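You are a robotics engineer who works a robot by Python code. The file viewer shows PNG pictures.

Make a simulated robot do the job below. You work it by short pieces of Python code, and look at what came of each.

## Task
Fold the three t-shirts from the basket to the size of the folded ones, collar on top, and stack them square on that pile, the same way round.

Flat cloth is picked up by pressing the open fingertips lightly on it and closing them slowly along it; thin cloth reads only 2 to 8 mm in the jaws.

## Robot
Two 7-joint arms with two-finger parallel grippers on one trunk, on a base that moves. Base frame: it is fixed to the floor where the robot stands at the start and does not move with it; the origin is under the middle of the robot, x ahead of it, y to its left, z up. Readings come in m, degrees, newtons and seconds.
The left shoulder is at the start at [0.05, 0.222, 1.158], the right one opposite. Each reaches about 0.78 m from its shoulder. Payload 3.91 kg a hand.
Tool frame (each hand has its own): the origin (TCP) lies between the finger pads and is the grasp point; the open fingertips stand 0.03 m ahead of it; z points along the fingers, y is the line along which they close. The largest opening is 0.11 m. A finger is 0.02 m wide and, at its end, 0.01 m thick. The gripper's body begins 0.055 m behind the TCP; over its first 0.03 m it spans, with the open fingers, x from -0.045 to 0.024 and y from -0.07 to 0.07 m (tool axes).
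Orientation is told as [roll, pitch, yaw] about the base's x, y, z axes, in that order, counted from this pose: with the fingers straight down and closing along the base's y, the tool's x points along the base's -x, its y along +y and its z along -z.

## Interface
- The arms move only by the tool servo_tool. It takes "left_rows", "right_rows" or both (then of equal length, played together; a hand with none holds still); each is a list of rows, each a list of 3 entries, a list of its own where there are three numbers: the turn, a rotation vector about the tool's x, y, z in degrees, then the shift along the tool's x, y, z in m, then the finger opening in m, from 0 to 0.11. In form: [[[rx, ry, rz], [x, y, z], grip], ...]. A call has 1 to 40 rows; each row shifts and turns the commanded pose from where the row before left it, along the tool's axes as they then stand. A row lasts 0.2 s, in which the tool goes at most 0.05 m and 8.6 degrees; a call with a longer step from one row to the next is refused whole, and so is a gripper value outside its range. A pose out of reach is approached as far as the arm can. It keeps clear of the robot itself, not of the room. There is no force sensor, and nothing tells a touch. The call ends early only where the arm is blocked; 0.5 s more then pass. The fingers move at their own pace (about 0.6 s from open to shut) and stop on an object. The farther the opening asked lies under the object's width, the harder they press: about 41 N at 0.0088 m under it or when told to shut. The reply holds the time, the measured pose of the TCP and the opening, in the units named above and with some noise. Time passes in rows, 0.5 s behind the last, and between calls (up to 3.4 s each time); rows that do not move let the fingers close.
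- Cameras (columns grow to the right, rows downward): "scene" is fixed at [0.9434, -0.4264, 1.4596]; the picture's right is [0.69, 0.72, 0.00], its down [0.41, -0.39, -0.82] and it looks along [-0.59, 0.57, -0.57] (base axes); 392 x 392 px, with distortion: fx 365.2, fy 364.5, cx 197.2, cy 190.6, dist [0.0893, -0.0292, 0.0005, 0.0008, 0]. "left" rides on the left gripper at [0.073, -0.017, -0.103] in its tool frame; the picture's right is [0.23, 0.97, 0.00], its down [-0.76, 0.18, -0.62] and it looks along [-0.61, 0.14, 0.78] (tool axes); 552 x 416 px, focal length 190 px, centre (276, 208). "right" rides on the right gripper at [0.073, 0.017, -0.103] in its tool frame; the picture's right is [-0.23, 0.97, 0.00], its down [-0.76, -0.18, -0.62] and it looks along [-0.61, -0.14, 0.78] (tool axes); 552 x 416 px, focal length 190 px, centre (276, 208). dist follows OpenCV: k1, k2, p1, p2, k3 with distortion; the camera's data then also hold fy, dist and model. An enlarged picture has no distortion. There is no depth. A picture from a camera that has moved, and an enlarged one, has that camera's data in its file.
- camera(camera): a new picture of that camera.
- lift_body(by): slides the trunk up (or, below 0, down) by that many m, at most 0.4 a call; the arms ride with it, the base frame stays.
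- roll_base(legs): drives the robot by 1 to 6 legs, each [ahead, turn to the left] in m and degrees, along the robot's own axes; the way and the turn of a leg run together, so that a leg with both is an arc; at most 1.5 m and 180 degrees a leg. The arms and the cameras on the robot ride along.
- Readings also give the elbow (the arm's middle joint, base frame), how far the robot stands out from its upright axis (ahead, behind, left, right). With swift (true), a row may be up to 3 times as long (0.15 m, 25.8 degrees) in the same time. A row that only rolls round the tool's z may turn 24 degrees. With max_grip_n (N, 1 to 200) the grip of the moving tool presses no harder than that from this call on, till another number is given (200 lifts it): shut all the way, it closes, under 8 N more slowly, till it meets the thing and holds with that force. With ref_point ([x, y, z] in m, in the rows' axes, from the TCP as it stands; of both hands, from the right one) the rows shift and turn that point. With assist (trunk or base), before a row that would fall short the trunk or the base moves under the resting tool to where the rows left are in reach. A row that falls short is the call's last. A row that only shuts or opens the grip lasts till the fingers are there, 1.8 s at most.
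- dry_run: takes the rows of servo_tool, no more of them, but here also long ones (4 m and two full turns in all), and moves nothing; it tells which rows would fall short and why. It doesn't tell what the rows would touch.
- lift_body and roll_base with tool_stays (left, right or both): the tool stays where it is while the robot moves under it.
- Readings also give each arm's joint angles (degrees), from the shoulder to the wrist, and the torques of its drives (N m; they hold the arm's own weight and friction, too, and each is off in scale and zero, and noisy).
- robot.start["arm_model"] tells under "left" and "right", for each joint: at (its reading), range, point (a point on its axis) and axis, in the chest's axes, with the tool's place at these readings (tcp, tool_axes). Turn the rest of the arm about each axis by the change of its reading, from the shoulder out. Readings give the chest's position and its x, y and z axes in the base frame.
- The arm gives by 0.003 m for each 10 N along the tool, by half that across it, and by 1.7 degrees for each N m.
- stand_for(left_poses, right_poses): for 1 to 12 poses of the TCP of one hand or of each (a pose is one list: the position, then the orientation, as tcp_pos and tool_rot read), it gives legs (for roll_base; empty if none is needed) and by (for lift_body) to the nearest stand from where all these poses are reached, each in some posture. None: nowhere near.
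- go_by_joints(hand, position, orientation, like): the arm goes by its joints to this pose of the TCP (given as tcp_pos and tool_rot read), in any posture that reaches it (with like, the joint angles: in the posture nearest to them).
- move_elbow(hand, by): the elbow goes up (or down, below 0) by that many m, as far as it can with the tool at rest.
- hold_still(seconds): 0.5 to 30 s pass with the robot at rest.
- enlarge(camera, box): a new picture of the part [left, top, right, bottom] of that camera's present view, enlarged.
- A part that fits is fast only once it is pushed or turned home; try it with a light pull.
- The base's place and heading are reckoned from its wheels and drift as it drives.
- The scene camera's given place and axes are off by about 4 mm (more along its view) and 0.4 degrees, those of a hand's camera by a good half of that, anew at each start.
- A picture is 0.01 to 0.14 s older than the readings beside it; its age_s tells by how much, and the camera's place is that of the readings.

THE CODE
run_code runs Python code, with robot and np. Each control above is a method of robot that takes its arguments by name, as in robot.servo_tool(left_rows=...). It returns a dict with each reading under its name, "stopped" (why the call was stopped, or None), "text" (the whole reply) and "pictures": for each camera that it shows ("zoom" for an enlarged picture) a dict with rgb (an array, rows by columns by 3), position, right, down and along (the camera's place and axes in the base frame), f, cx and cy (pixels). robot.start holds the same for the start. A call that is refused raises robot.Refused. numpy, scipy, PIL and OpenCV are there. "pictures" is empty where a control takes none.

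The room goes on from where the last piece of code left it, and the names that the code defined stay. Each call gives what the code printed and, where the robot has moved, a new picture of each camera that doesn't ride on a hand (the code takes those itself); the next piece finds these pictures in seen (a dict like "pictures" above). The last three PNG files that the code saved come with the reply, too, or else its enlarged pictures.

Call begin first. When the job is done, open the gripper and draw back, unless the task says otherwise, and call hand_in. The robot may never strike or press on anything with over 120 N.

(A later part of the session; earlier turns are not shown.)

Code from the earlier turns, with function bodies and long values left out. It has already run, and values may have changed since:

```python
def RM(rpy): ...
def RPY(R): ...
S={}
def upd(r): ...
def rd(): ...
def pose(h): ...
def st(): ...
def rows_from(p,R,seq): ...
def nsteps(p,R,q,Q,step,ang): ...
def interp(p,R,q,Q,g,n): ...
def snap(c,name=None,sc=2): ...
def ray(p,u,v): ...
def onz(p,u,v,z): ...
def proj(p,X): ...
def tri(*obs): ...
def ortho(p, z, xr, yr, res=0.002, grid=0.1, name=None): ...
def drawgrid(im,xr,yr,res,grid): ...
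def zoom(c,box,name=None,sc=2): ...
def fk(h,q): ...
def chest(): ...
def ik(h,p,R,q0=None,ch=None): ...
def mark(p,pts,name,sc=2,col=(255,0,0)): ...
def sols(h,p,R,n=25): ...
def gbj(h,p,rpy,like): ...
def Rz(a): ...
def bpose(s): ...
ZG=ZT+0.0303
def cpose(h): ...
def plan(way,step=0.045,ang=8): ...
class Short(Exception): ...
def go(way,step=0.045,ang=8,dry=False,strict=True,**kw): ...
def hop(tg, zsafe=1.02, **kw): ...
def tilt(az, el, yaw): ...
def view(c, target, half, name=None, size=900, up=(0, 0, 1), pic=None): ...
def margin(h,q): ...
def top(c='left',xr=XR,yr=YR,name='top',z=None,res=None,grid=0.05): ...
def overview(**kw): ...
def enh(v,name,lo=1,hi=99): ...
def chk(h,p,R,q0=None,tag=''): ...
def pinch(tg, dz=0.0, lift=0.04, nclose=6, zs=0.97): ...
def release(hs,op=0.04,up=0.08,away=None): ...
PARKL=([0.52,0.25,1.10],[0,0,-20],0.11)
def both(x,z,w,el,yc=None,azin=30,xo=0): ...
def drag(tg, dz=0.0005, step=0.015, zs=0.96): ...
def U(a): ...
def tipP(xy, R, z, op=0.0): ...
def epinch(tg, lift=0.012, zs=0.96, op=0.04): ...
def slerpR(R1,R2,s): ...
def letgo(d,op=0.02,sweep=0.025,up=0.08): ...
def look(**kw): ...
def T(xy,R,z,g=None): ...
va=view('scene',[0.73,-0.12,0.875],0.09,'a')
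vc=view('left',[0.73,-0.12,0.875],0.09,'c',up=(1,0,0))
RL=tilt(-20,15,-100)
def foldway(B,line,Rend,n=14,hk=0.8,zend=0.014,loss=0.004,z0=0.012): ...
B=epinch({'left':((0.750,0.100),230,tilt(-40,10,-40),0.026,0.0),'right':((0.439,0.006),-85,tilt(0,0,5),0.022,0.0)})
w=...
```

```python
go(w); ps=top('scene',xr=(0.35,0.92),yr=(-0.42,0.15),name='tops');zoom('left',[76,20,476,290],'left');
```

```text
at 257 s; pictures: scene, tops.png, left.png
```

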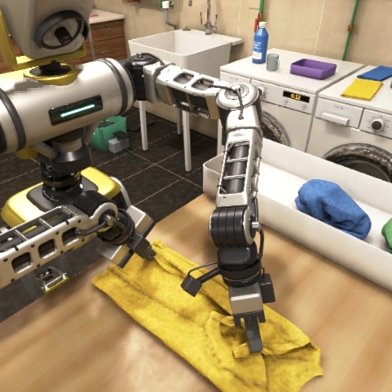

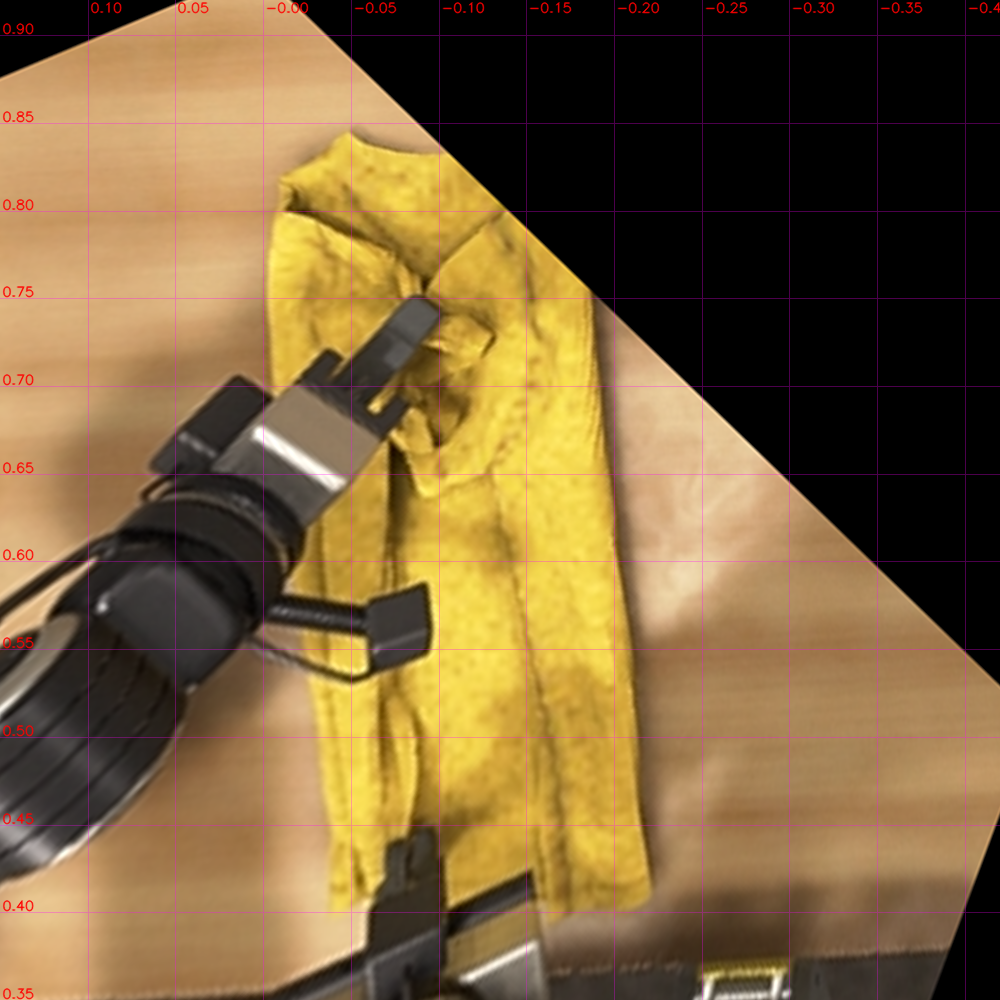

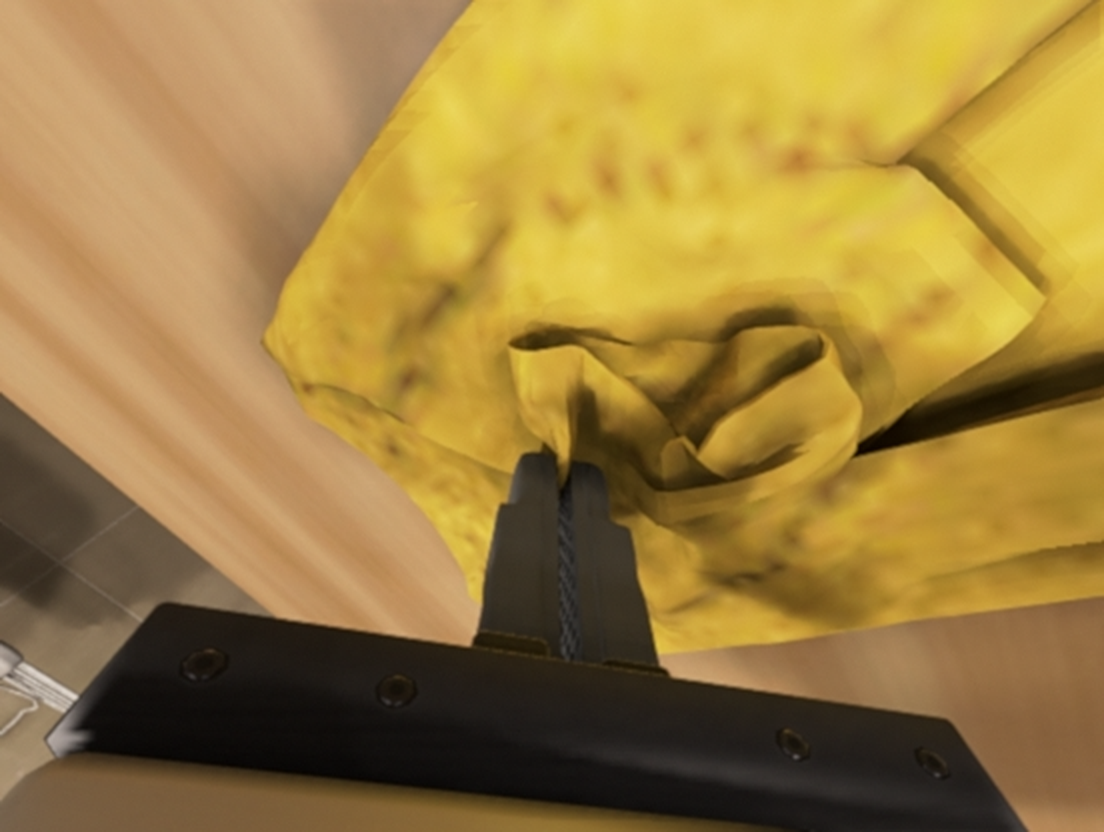

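```python
RL=cpose('left')[1]
go({'left':T((0.75,-0.115),RL,0.02)},step=0.008)
go([{'left':(None,None,0.02),'n':3},{'left':T((0.745,-0.125),RL,0.1),'step':0.02}])
letgo({'right':-85},sweep=0.012)
hop({'left':([0.6,0.05,1.08],[0,0,0],0.11)});hop({'right':([0.55,-0.25,1.03],[0,0,30],0.11)},zsafe=1.0)
pt=look();va=view('scene',[0.62,-0.11,0.875],0.2,'a')
```

```text
at 271 s; pictures: scene, top.png, a.png
```

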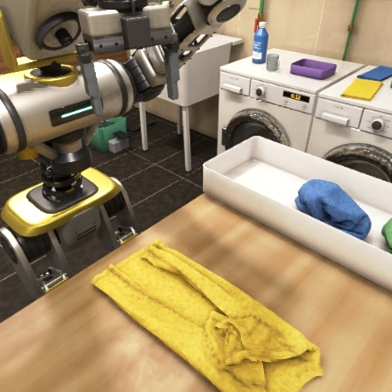

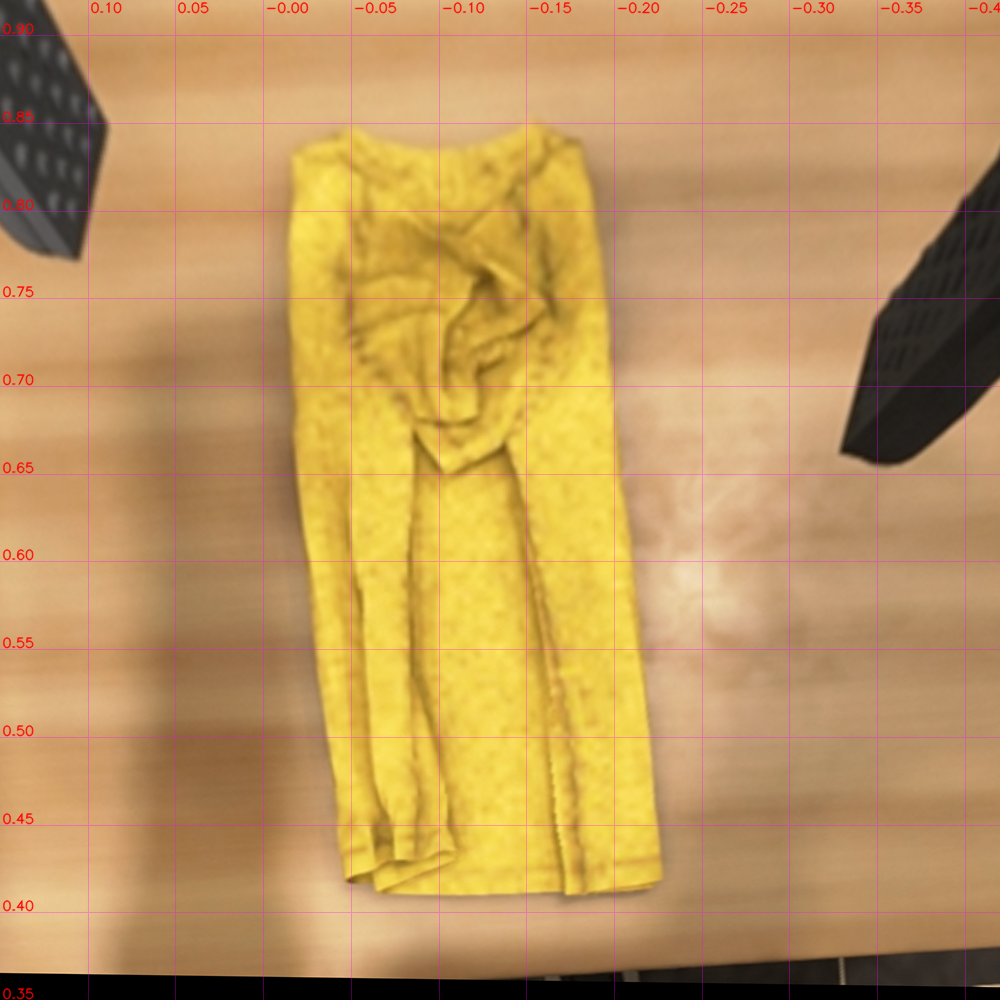

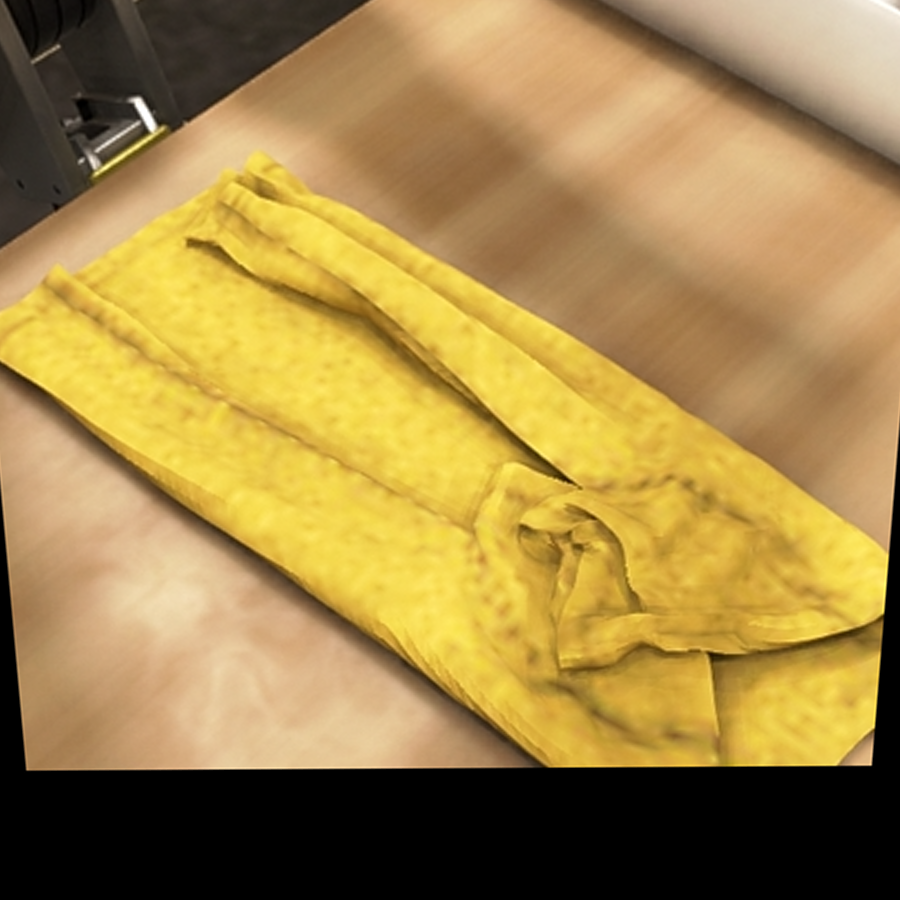

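```python
RL=tilt(-39,35,-39);RR=tilt(51,35,51)
for h,e,R in(('left',(0.812,-0.036),RL),('right',(0.815,-0.165),RR)): chk(h,tipP(e,R,0),R,S[h+'_joint angles'])
hop({'left':([0.66,0.02,1.03],tilt(-39,25,-39),0.04),'right':([0.66,-0.25,1.03],tilt(51,25,51),0.04)})
```

```text
left [ 0.8  -0.03  0.89] [  81.   18. -101.   57.   92.  -39.   -3.] err 0.0 margin 41.0
 right [ 0.8  -0.18  0.89] [ 71.  24. -80.  59.  84. -49. -17.] err 0.0 margin 47.0
at 273 s; pictures: scene
```

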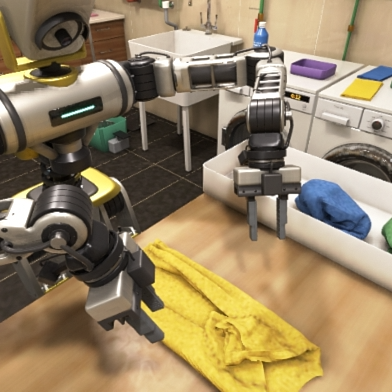

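```python
RL=tilt(-39,30,-39);RR=tilt(51,30,51)
B=epinch({'left':((0.827,-0.018),231,RL,0.034,0.0),'right':((0.832,-0.180),141,RR,0.034,0.0)},op=0.05,lift=0.02)
print(B);zoom('left',[126,50,426,275],'left');zoom('right',[126,50,426,275],'right');view('scene',[0.79,-0.08,0.88],0.1,'a');
w=foldway(B,((0.6195,-0.118),95.5),{'left':tilt(-55,40,-125),'right':tilt(66,40,137)},loss=-0.002,zend=0.018,z0=0.02,n=22,hk=0.85)
go(w,dry=True); print(w[-1])
```

```text
{'left': 0.0036, 'right': 0.0031}
{'left': array([ 0.8069, -0.0429,  0.    ]), 'right': array([ 0.8071, -0.1599,  0.    ])}
left hand would fall short: row 16, 17, 18, 19, 20, 21 (row 16: joint 4 at its end (1 is at the shoulder); short by 0.01 m and 1.0 degrees; the last pose is in reach with the trunk moved by 0.05 m; with assist the robot looks for a place from which the rows are in reach)
right hand would fall short: row 16, 17, 18, 19, 20, 21 (row 16: joint 4 at its end (1 is at the shoulder); short by 0.011 m and 2.0 degrees; the last pose is in reach with the trunk moved by 0.05 m; with assist the robot looks for a place from which the rows are in reach) (rows 22)
{'left': (array([ 0.4082, -0.0644,  0.9095]), array([[ 0.6195,  0.6931,  0.3687],
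       [ 0.7536, -0.3935, -0.5265],
       [-0.2198,  0.604 , -0.766 ]])), 'right': (array([ 0.4335, -0.2127,  0.9095]), array([[ 0.7623, -0.592 ,  0.2614],
       [-0.6124, -0.5293,  0.5872],
       [-0.2093, -0.6078, -0.766 ]]))}
at 278 s; pictures: scene, left.png, right.png, a.png
```

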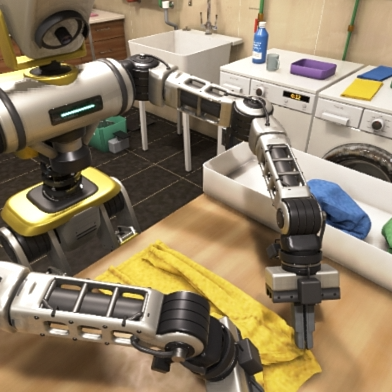

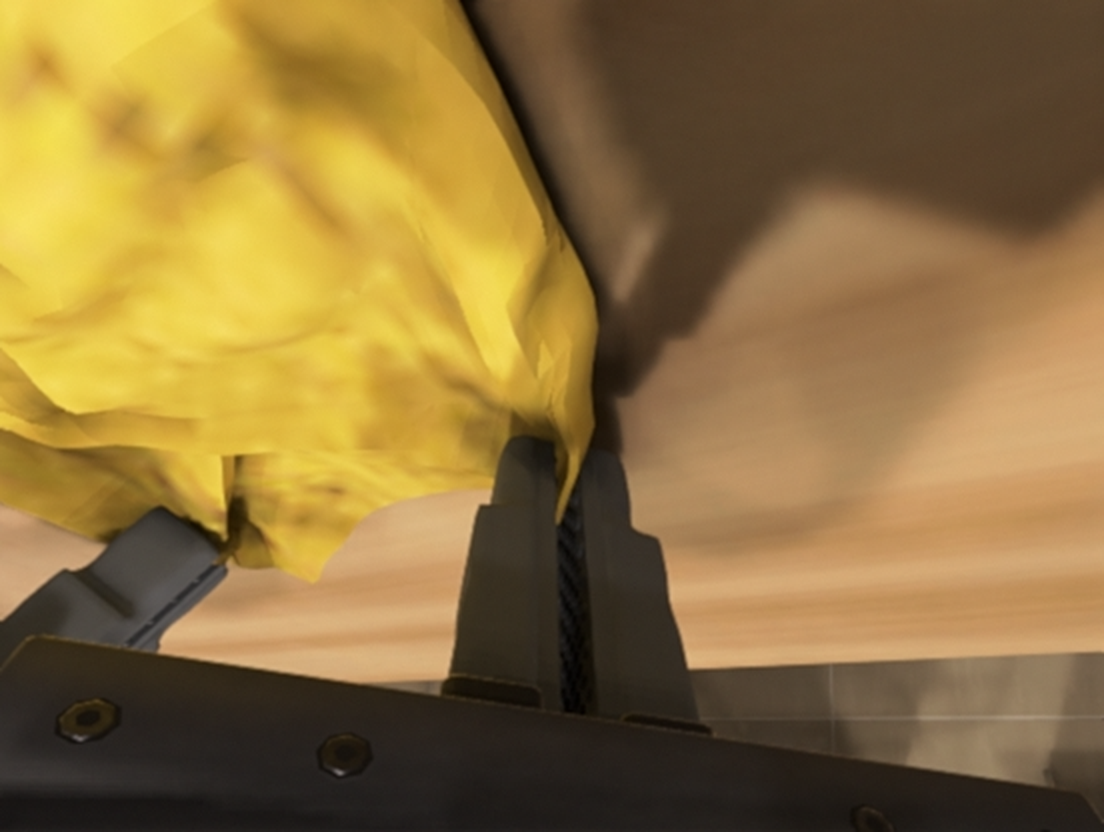

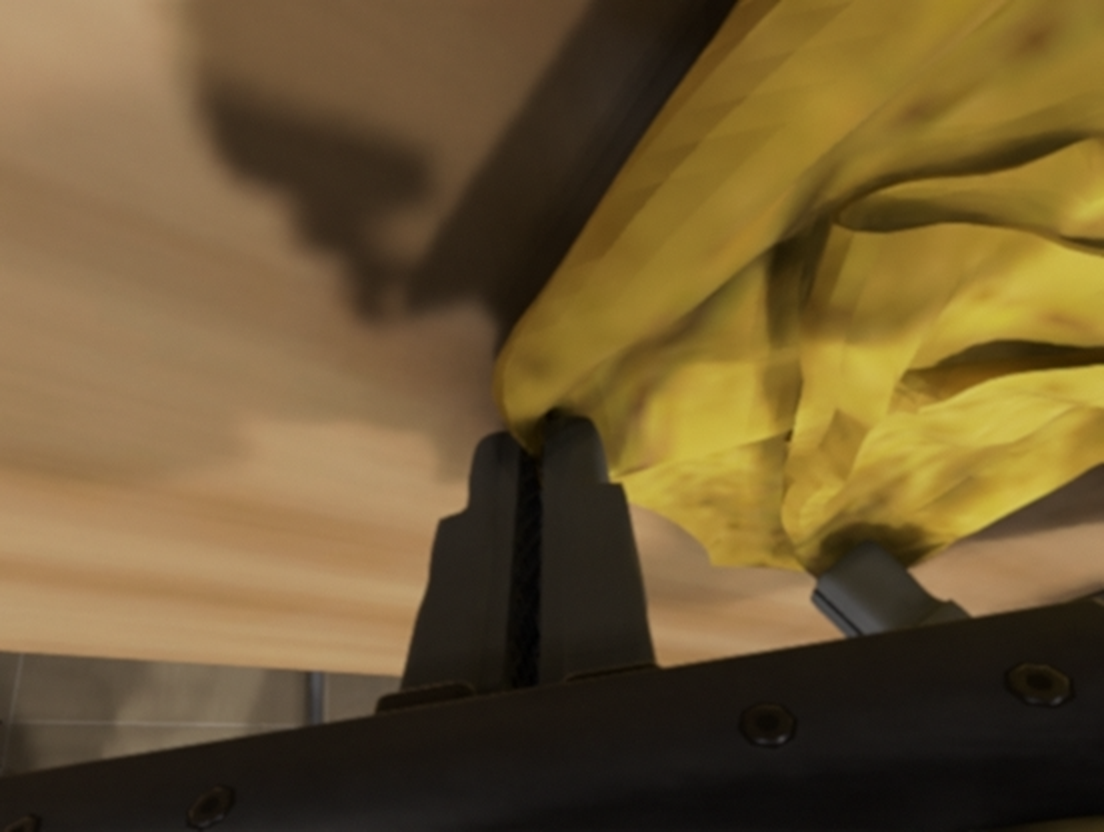

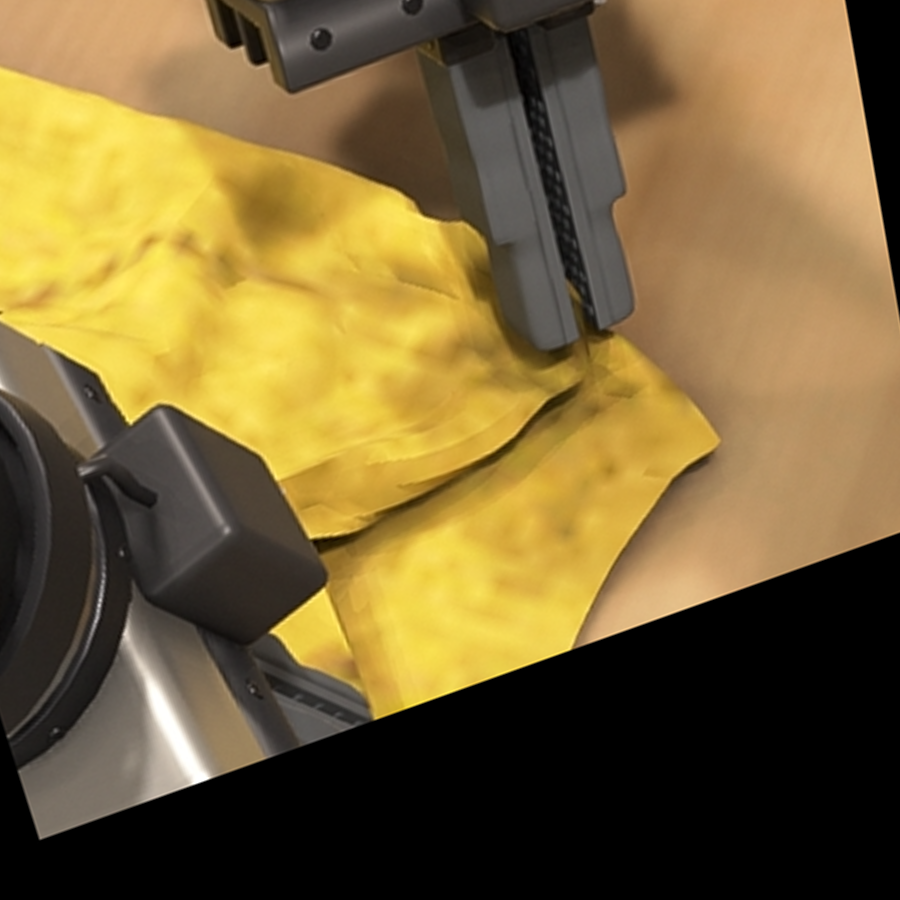

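```python
def arcway(B,E,Rend,n=22,hk=0.85,z0=0.02,zend=0.018):
    way=[]; Rs={h:cpose(h)[1] for h in B}
    gv=lambda a,h:a[h] if isinstance(a,dict) else a
    for i in range(1,n+1):
        s=i/n; ph=np.pi*s; w={}
        for h in B:
            b=np.array(B[h][:2]); e=np.array(E[h][:2]); r=np.linalg.norm(e-b)/2
            xy=b+(e-b)*(1-np.cos(ph))/2; z=np.hypot(gv(hk,h)*r*np.sin(ph),z0+(gv(zend,h)-z0)*s)
            R=slerpR(Rs[h],Rend[h],s); w[h]=(tipP(xy,R,z),R)
        way.append(w)
    return way
w=arcway(B,{'left':(0.432,-0.074),'right':(0.436,-0.197)},{'left':tilt(-55,40,-120),'right':tilt(66,40,131)})
go(w[:12]); upd(robot.lift_body(by=0.065,tool_stays='both')); st()
go(w[12:],dry=True); view('scene',[0.58,-0.12,0.95],0.2,'a');
```

```text
t 282.8 base [0.1609, -0.1226, 3.5] chest [0.1628, -0.119, 1.235] stopped None
  left [0.5796, -0.0469, 1.0526] [24.1, -28.9, -88.8] 0.0035 J [93.6, 43.2, -100.5, 123.9, 64.2, -51.5, 4.4] elb [0.4142, 0.3093, 1.2447]
  right [0.5833, -0.1974, 1.0487] [-24.2, -28.5, 100.6] 0.0029 J [81.4, 56.4, -87.7, 126.4, 71.3, -53.8, -16.7] elb [0.4178, -0.5663, 1.2097]
right hand would fall short: row 5, 6, 7 (row 5: joint 4 at its end (1 is at the shoulder); short by 0.022 m and 3.0 degrees; another posture of the arm reaches the last pose; with assist the robot looks for a place from which the rows are in reach) (rows 10)
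at 283 s; pictures: scene, a.png
```

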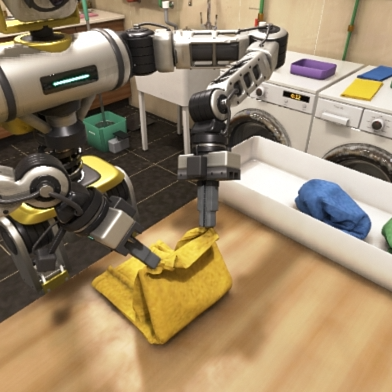

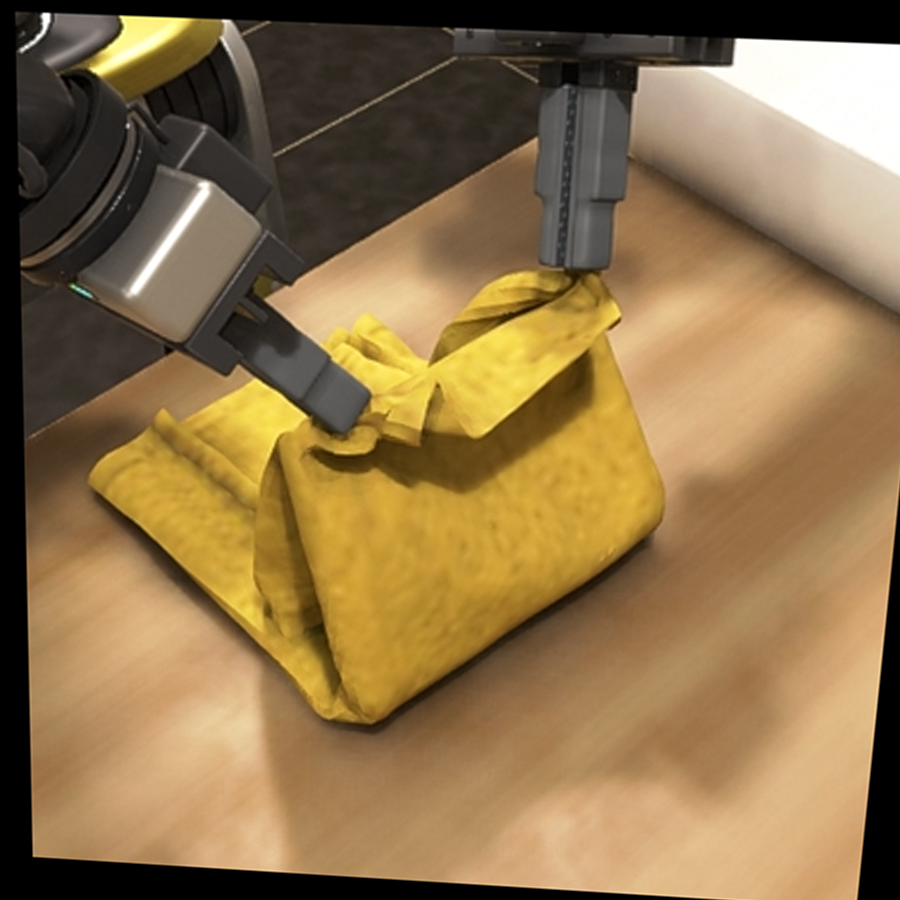

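```python
zoom('left',[76,0,476,290],'left');zoom('right',[76,0,476,290],'right');
```

```text
at 283 s; pictures: left.png, right.png
```

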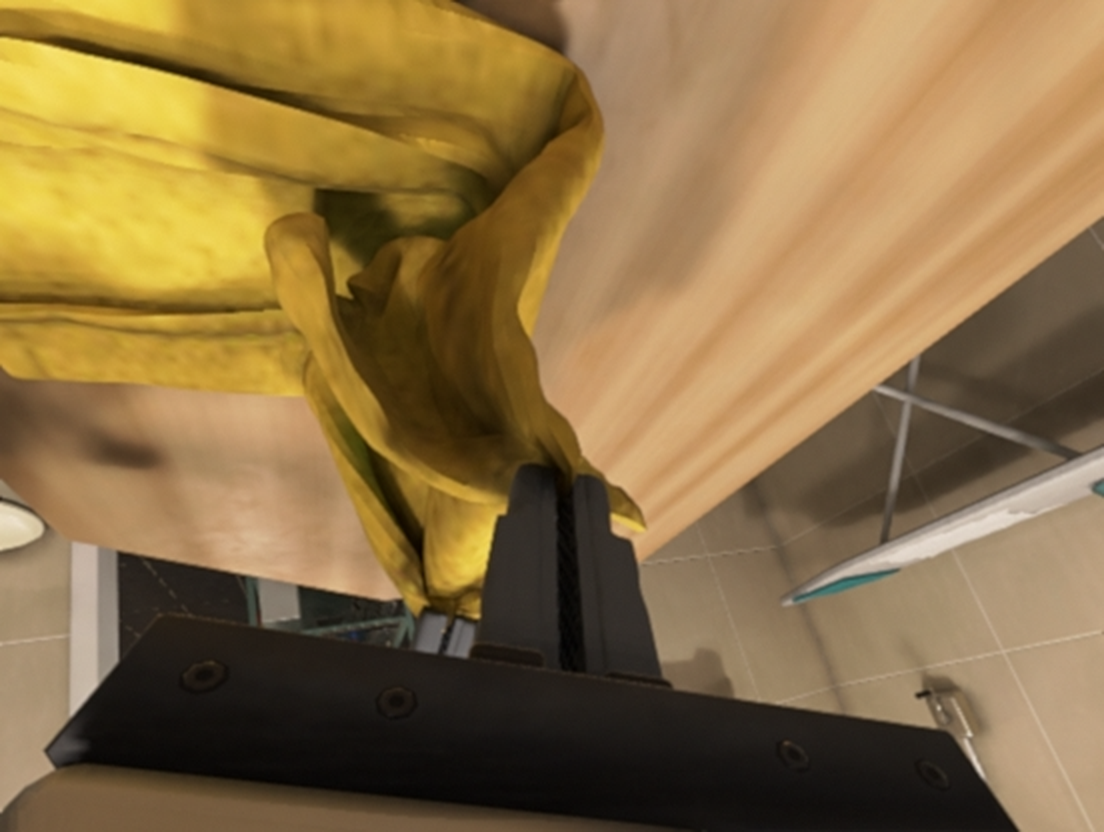

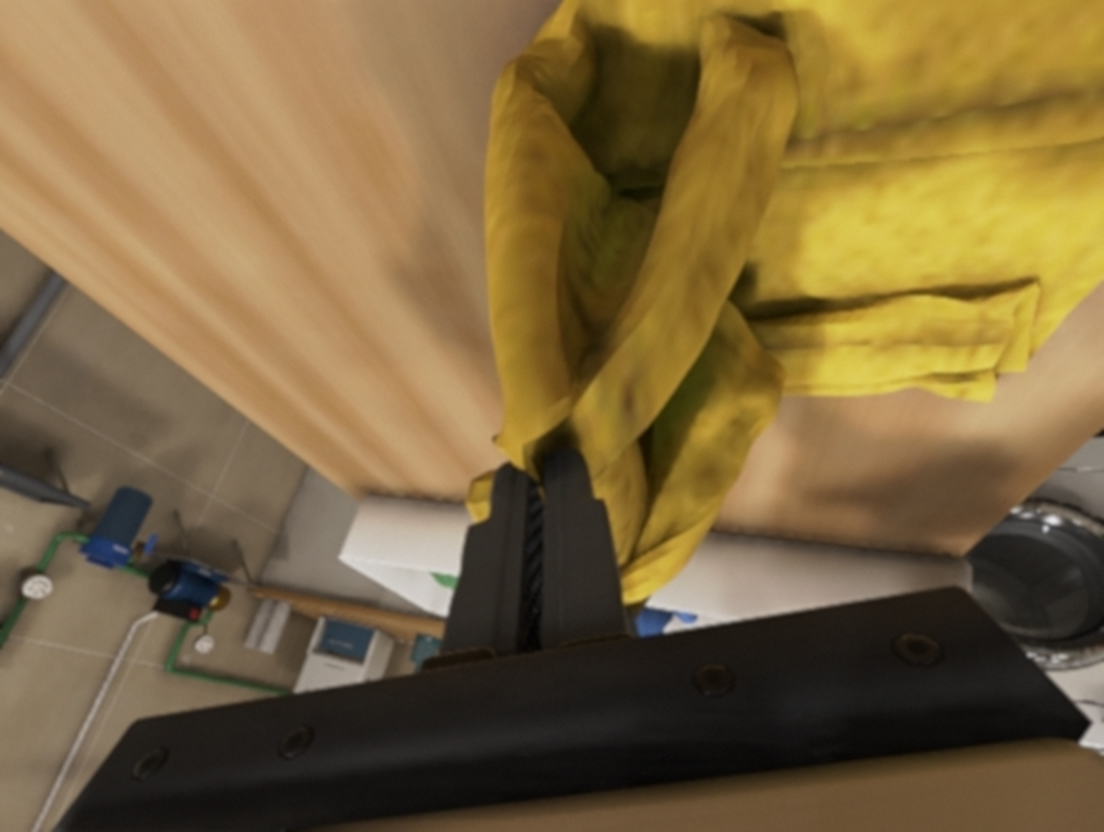

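```python
def rest(B,E,Rend,i0,n=22,hk=0.85,z0=0.02,zend=0.018):
    way=[]; Rs={h:cpose(h)[1] for h in B}
    for i in range(i0+1,n+1):
        s=i/n; ph=np.pi*s; w={}
        for h in B:
            b=np.array(B[h][:2]); e=np.array(E[h][:2]); r=np.linalg.norm(e-b)/2
            xy=b+(e-b)*(1-np.cos(ph))/2; z=np.hypot(hk*r*np.sin(ph),z0+(zend-z0)*s)
            R=slerpR(Rs[h],Rend[h],min(1,(i-i0)/5)); w[h]=(tipP(xy,R,z),R)
        way.append(w)
    return way
w=rest(B,{'left':(0.436,-0.072),'right':(0.440,-0.199)},{'left':tilt(-70,30,-105),'right':tilt(90,28,116)},12,hk=0.75)
r=go(w,dry=True)
if 'every row' in r['text']:
    go(w); view('scene',[0.52,-0.13,0.88],0.16,'a');zoom('left',[76,0,476,290],'left');zoom('right',[76,0,476,290],'right');
```

```text
every row is in reach (rows 10)
at 285 s; pictures: scene, a.png, left.png, right.png
```

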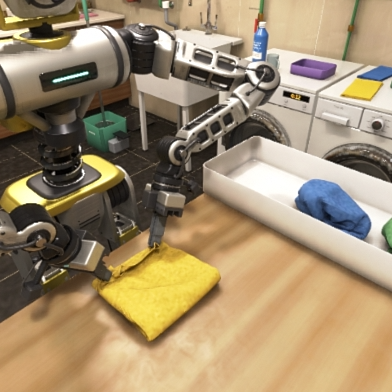

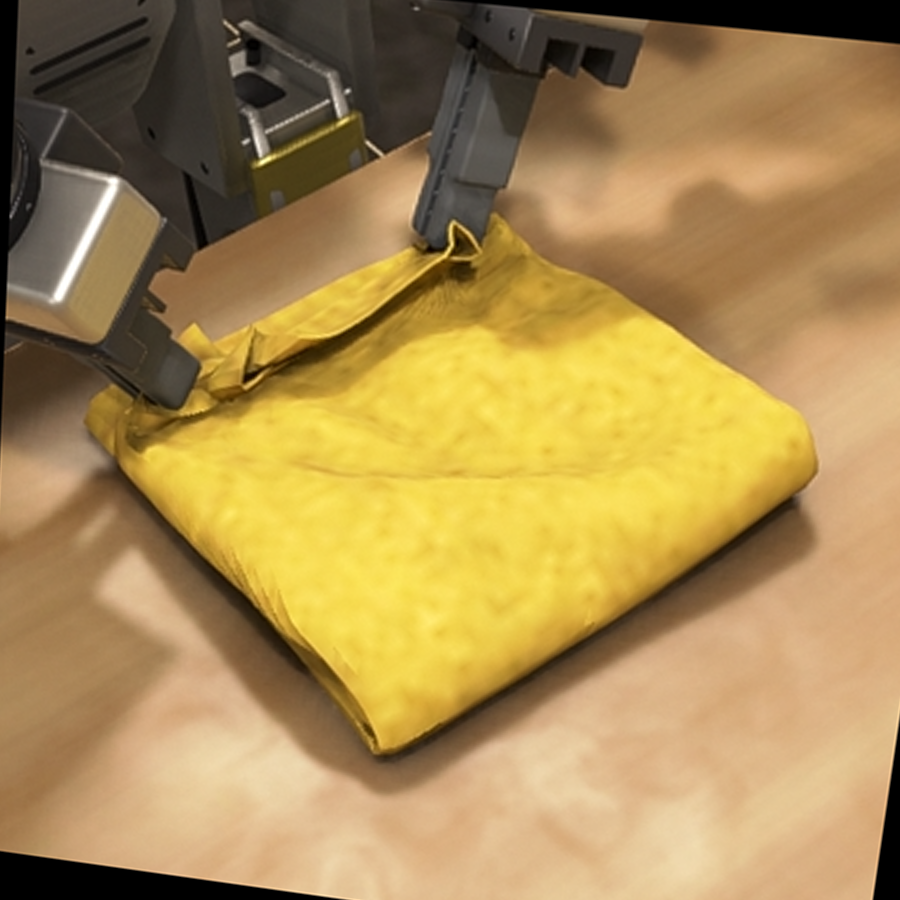

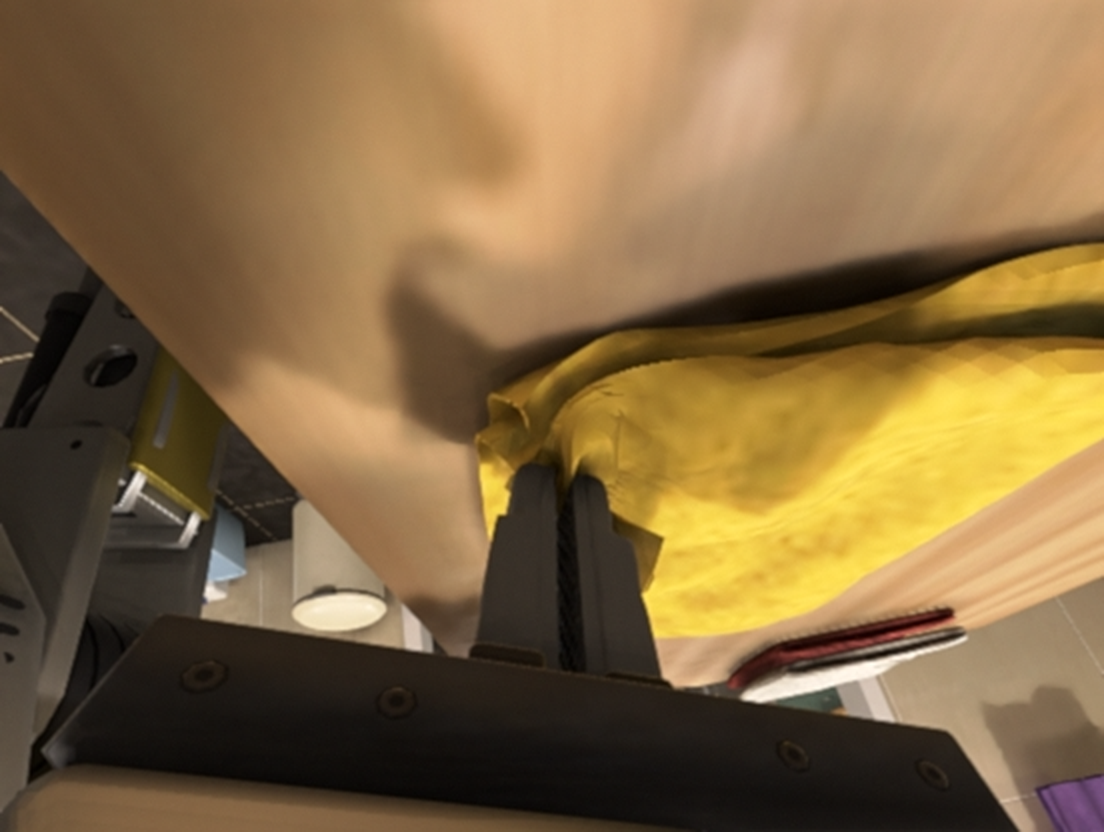

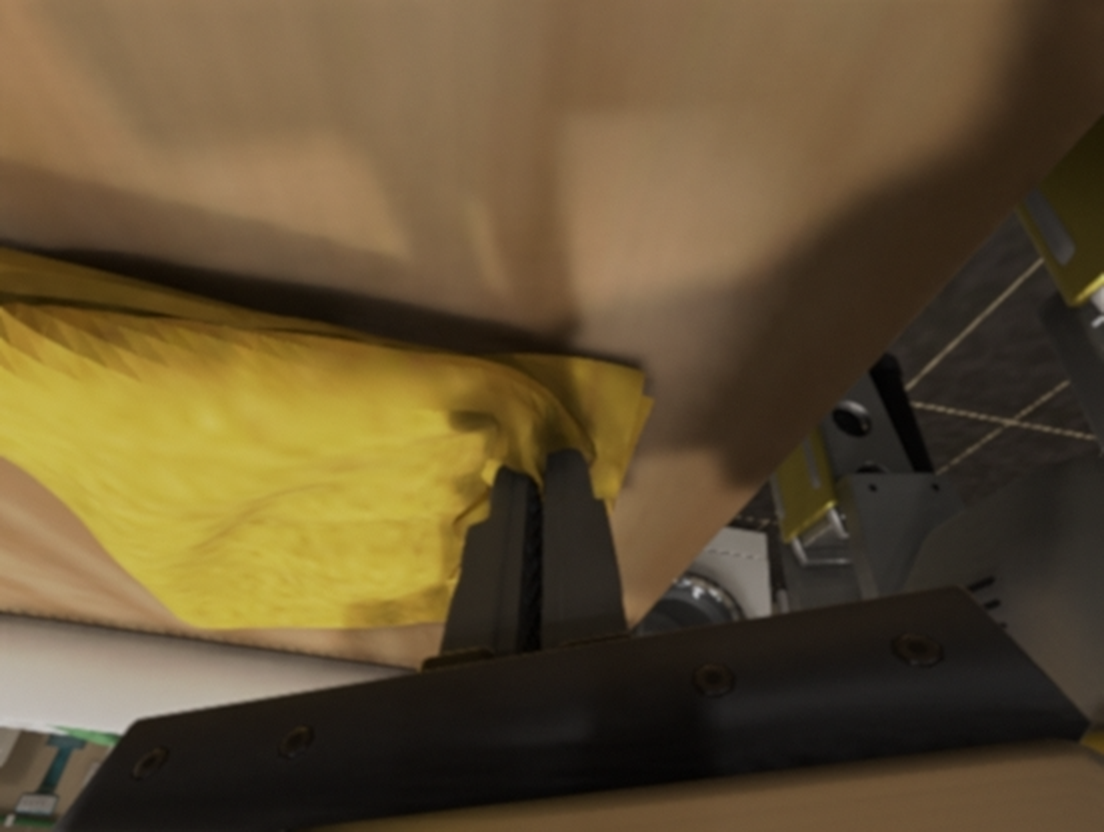

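```python
letgo({'left':170,'right':200},sweep=0.018,up=0.05)
go({'left':([0.5,0.02,1.03],tilt(-70,10,-60),0.06),'right':([0.5,-0.27,1.0],tilt(90,10,80),0.06)})
go({'right':([0.55,-0.35,1.05],[0,0,40],0.11)})
pt=look(xr=(0.36,0.70),yr=(-0.30,0.04),z=0.885);view('scene',[0.52,-0.13,0.88],0.16,'a');
```

```text
at 295 s; pictures: scene, top.png, a.png
```

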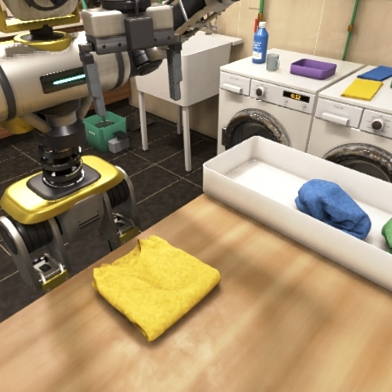

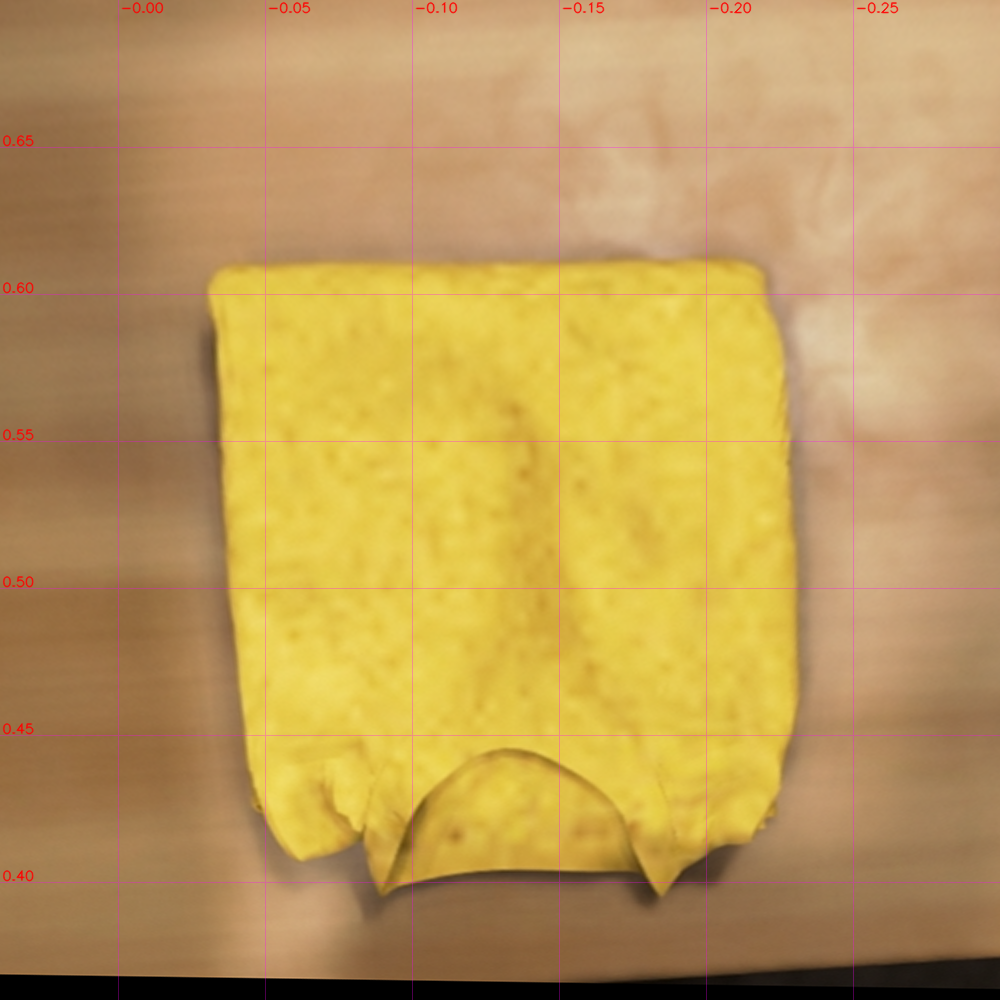

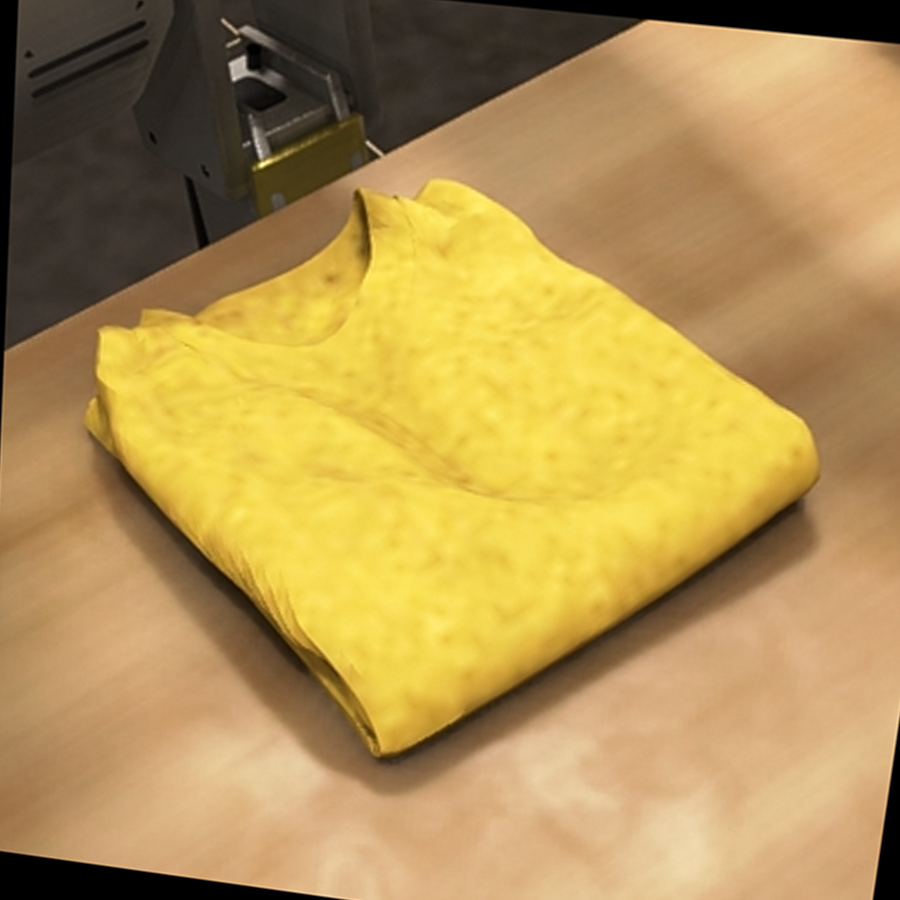

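```python
go({'left':PARKL})
c0=np.array([0.512,-0.133]); 
hop({'right':T(c0,RM([0,0,3]),0.06,0.11)},zsafe=1.0)
for z in(0.03,0.02,0.015,0.011):
    go({'right':T(c0,RM([0,0,3]),z)},step=0.01); print(z,S['right_tcp_pos'][2]-ZG,S['right_joint torques'][:4])
view('scene',[0.52,-0.13,0.88],0.16,'a');
```

```text
0.03 0.031200000000000006 [10.58, 0.26, 5.52, 1.86]
0.02 0.020199999999999996 [10.81, -0.52, 5.87, 1.34]
0.015 0.014900000000000024 [10.17, -0.46, 5.4, 1.18]
0.011 0.012800000000000034 [10.04, -0.28, 4.98, 1.65]
at 303 s; pictures: scene, a.png
```

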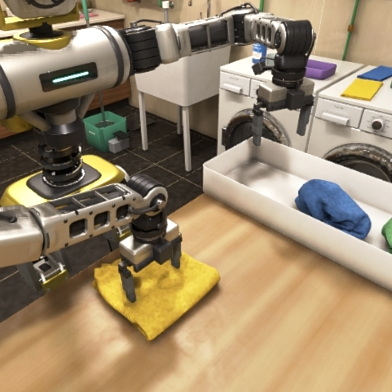

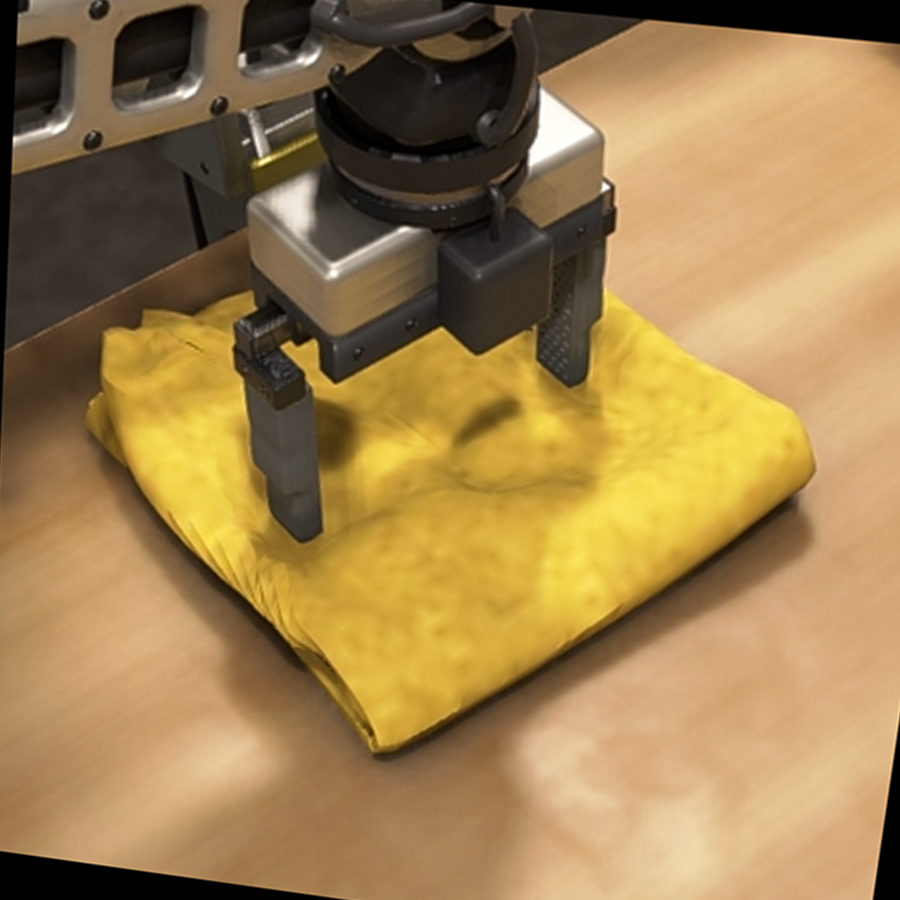

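```python
go({'right':T((0.535,-0.16),RM([0,0,63]),0.010)},ang=6,step=0.01)
view('scene',[0.54,-0.16,0.88],0.17,'a');
```

```text
at 305 s; pictures: scene, a.png
```

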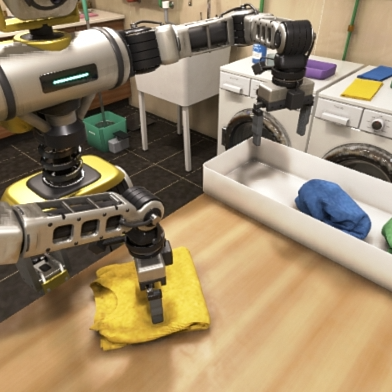

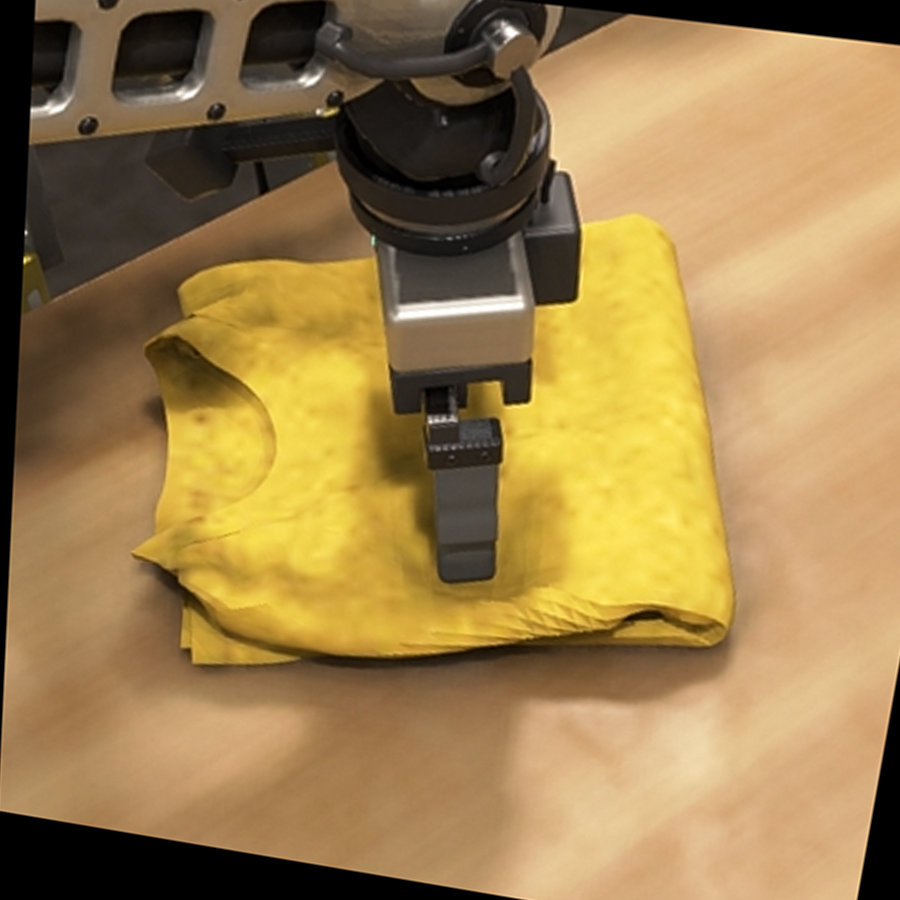

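```python
go([{'right':T((0.54,-0.15),RM([0,0,123]),0.010)},{'right':T((0.53,-0.14),RM([0,0,183]),0.010)}],ang=7,step=0.01)
go({'right':T((0.53,-0.14),RM([0,0,183]),0.1)},step=0.02)
go([{'right':([0.56,-0.25,1.03],[0,0,100])},{'right':([0.56,-0.35,1.05],[0,0,40])}])
pt=look(xr=(0.36,0.70),yr=(-0.30,0.04),z=0.885);va=view('scene',[0.54,-0.14,0.88],0.15,'a');
```

```text
at 321 s; pictures: scene, top.png, a.png
```

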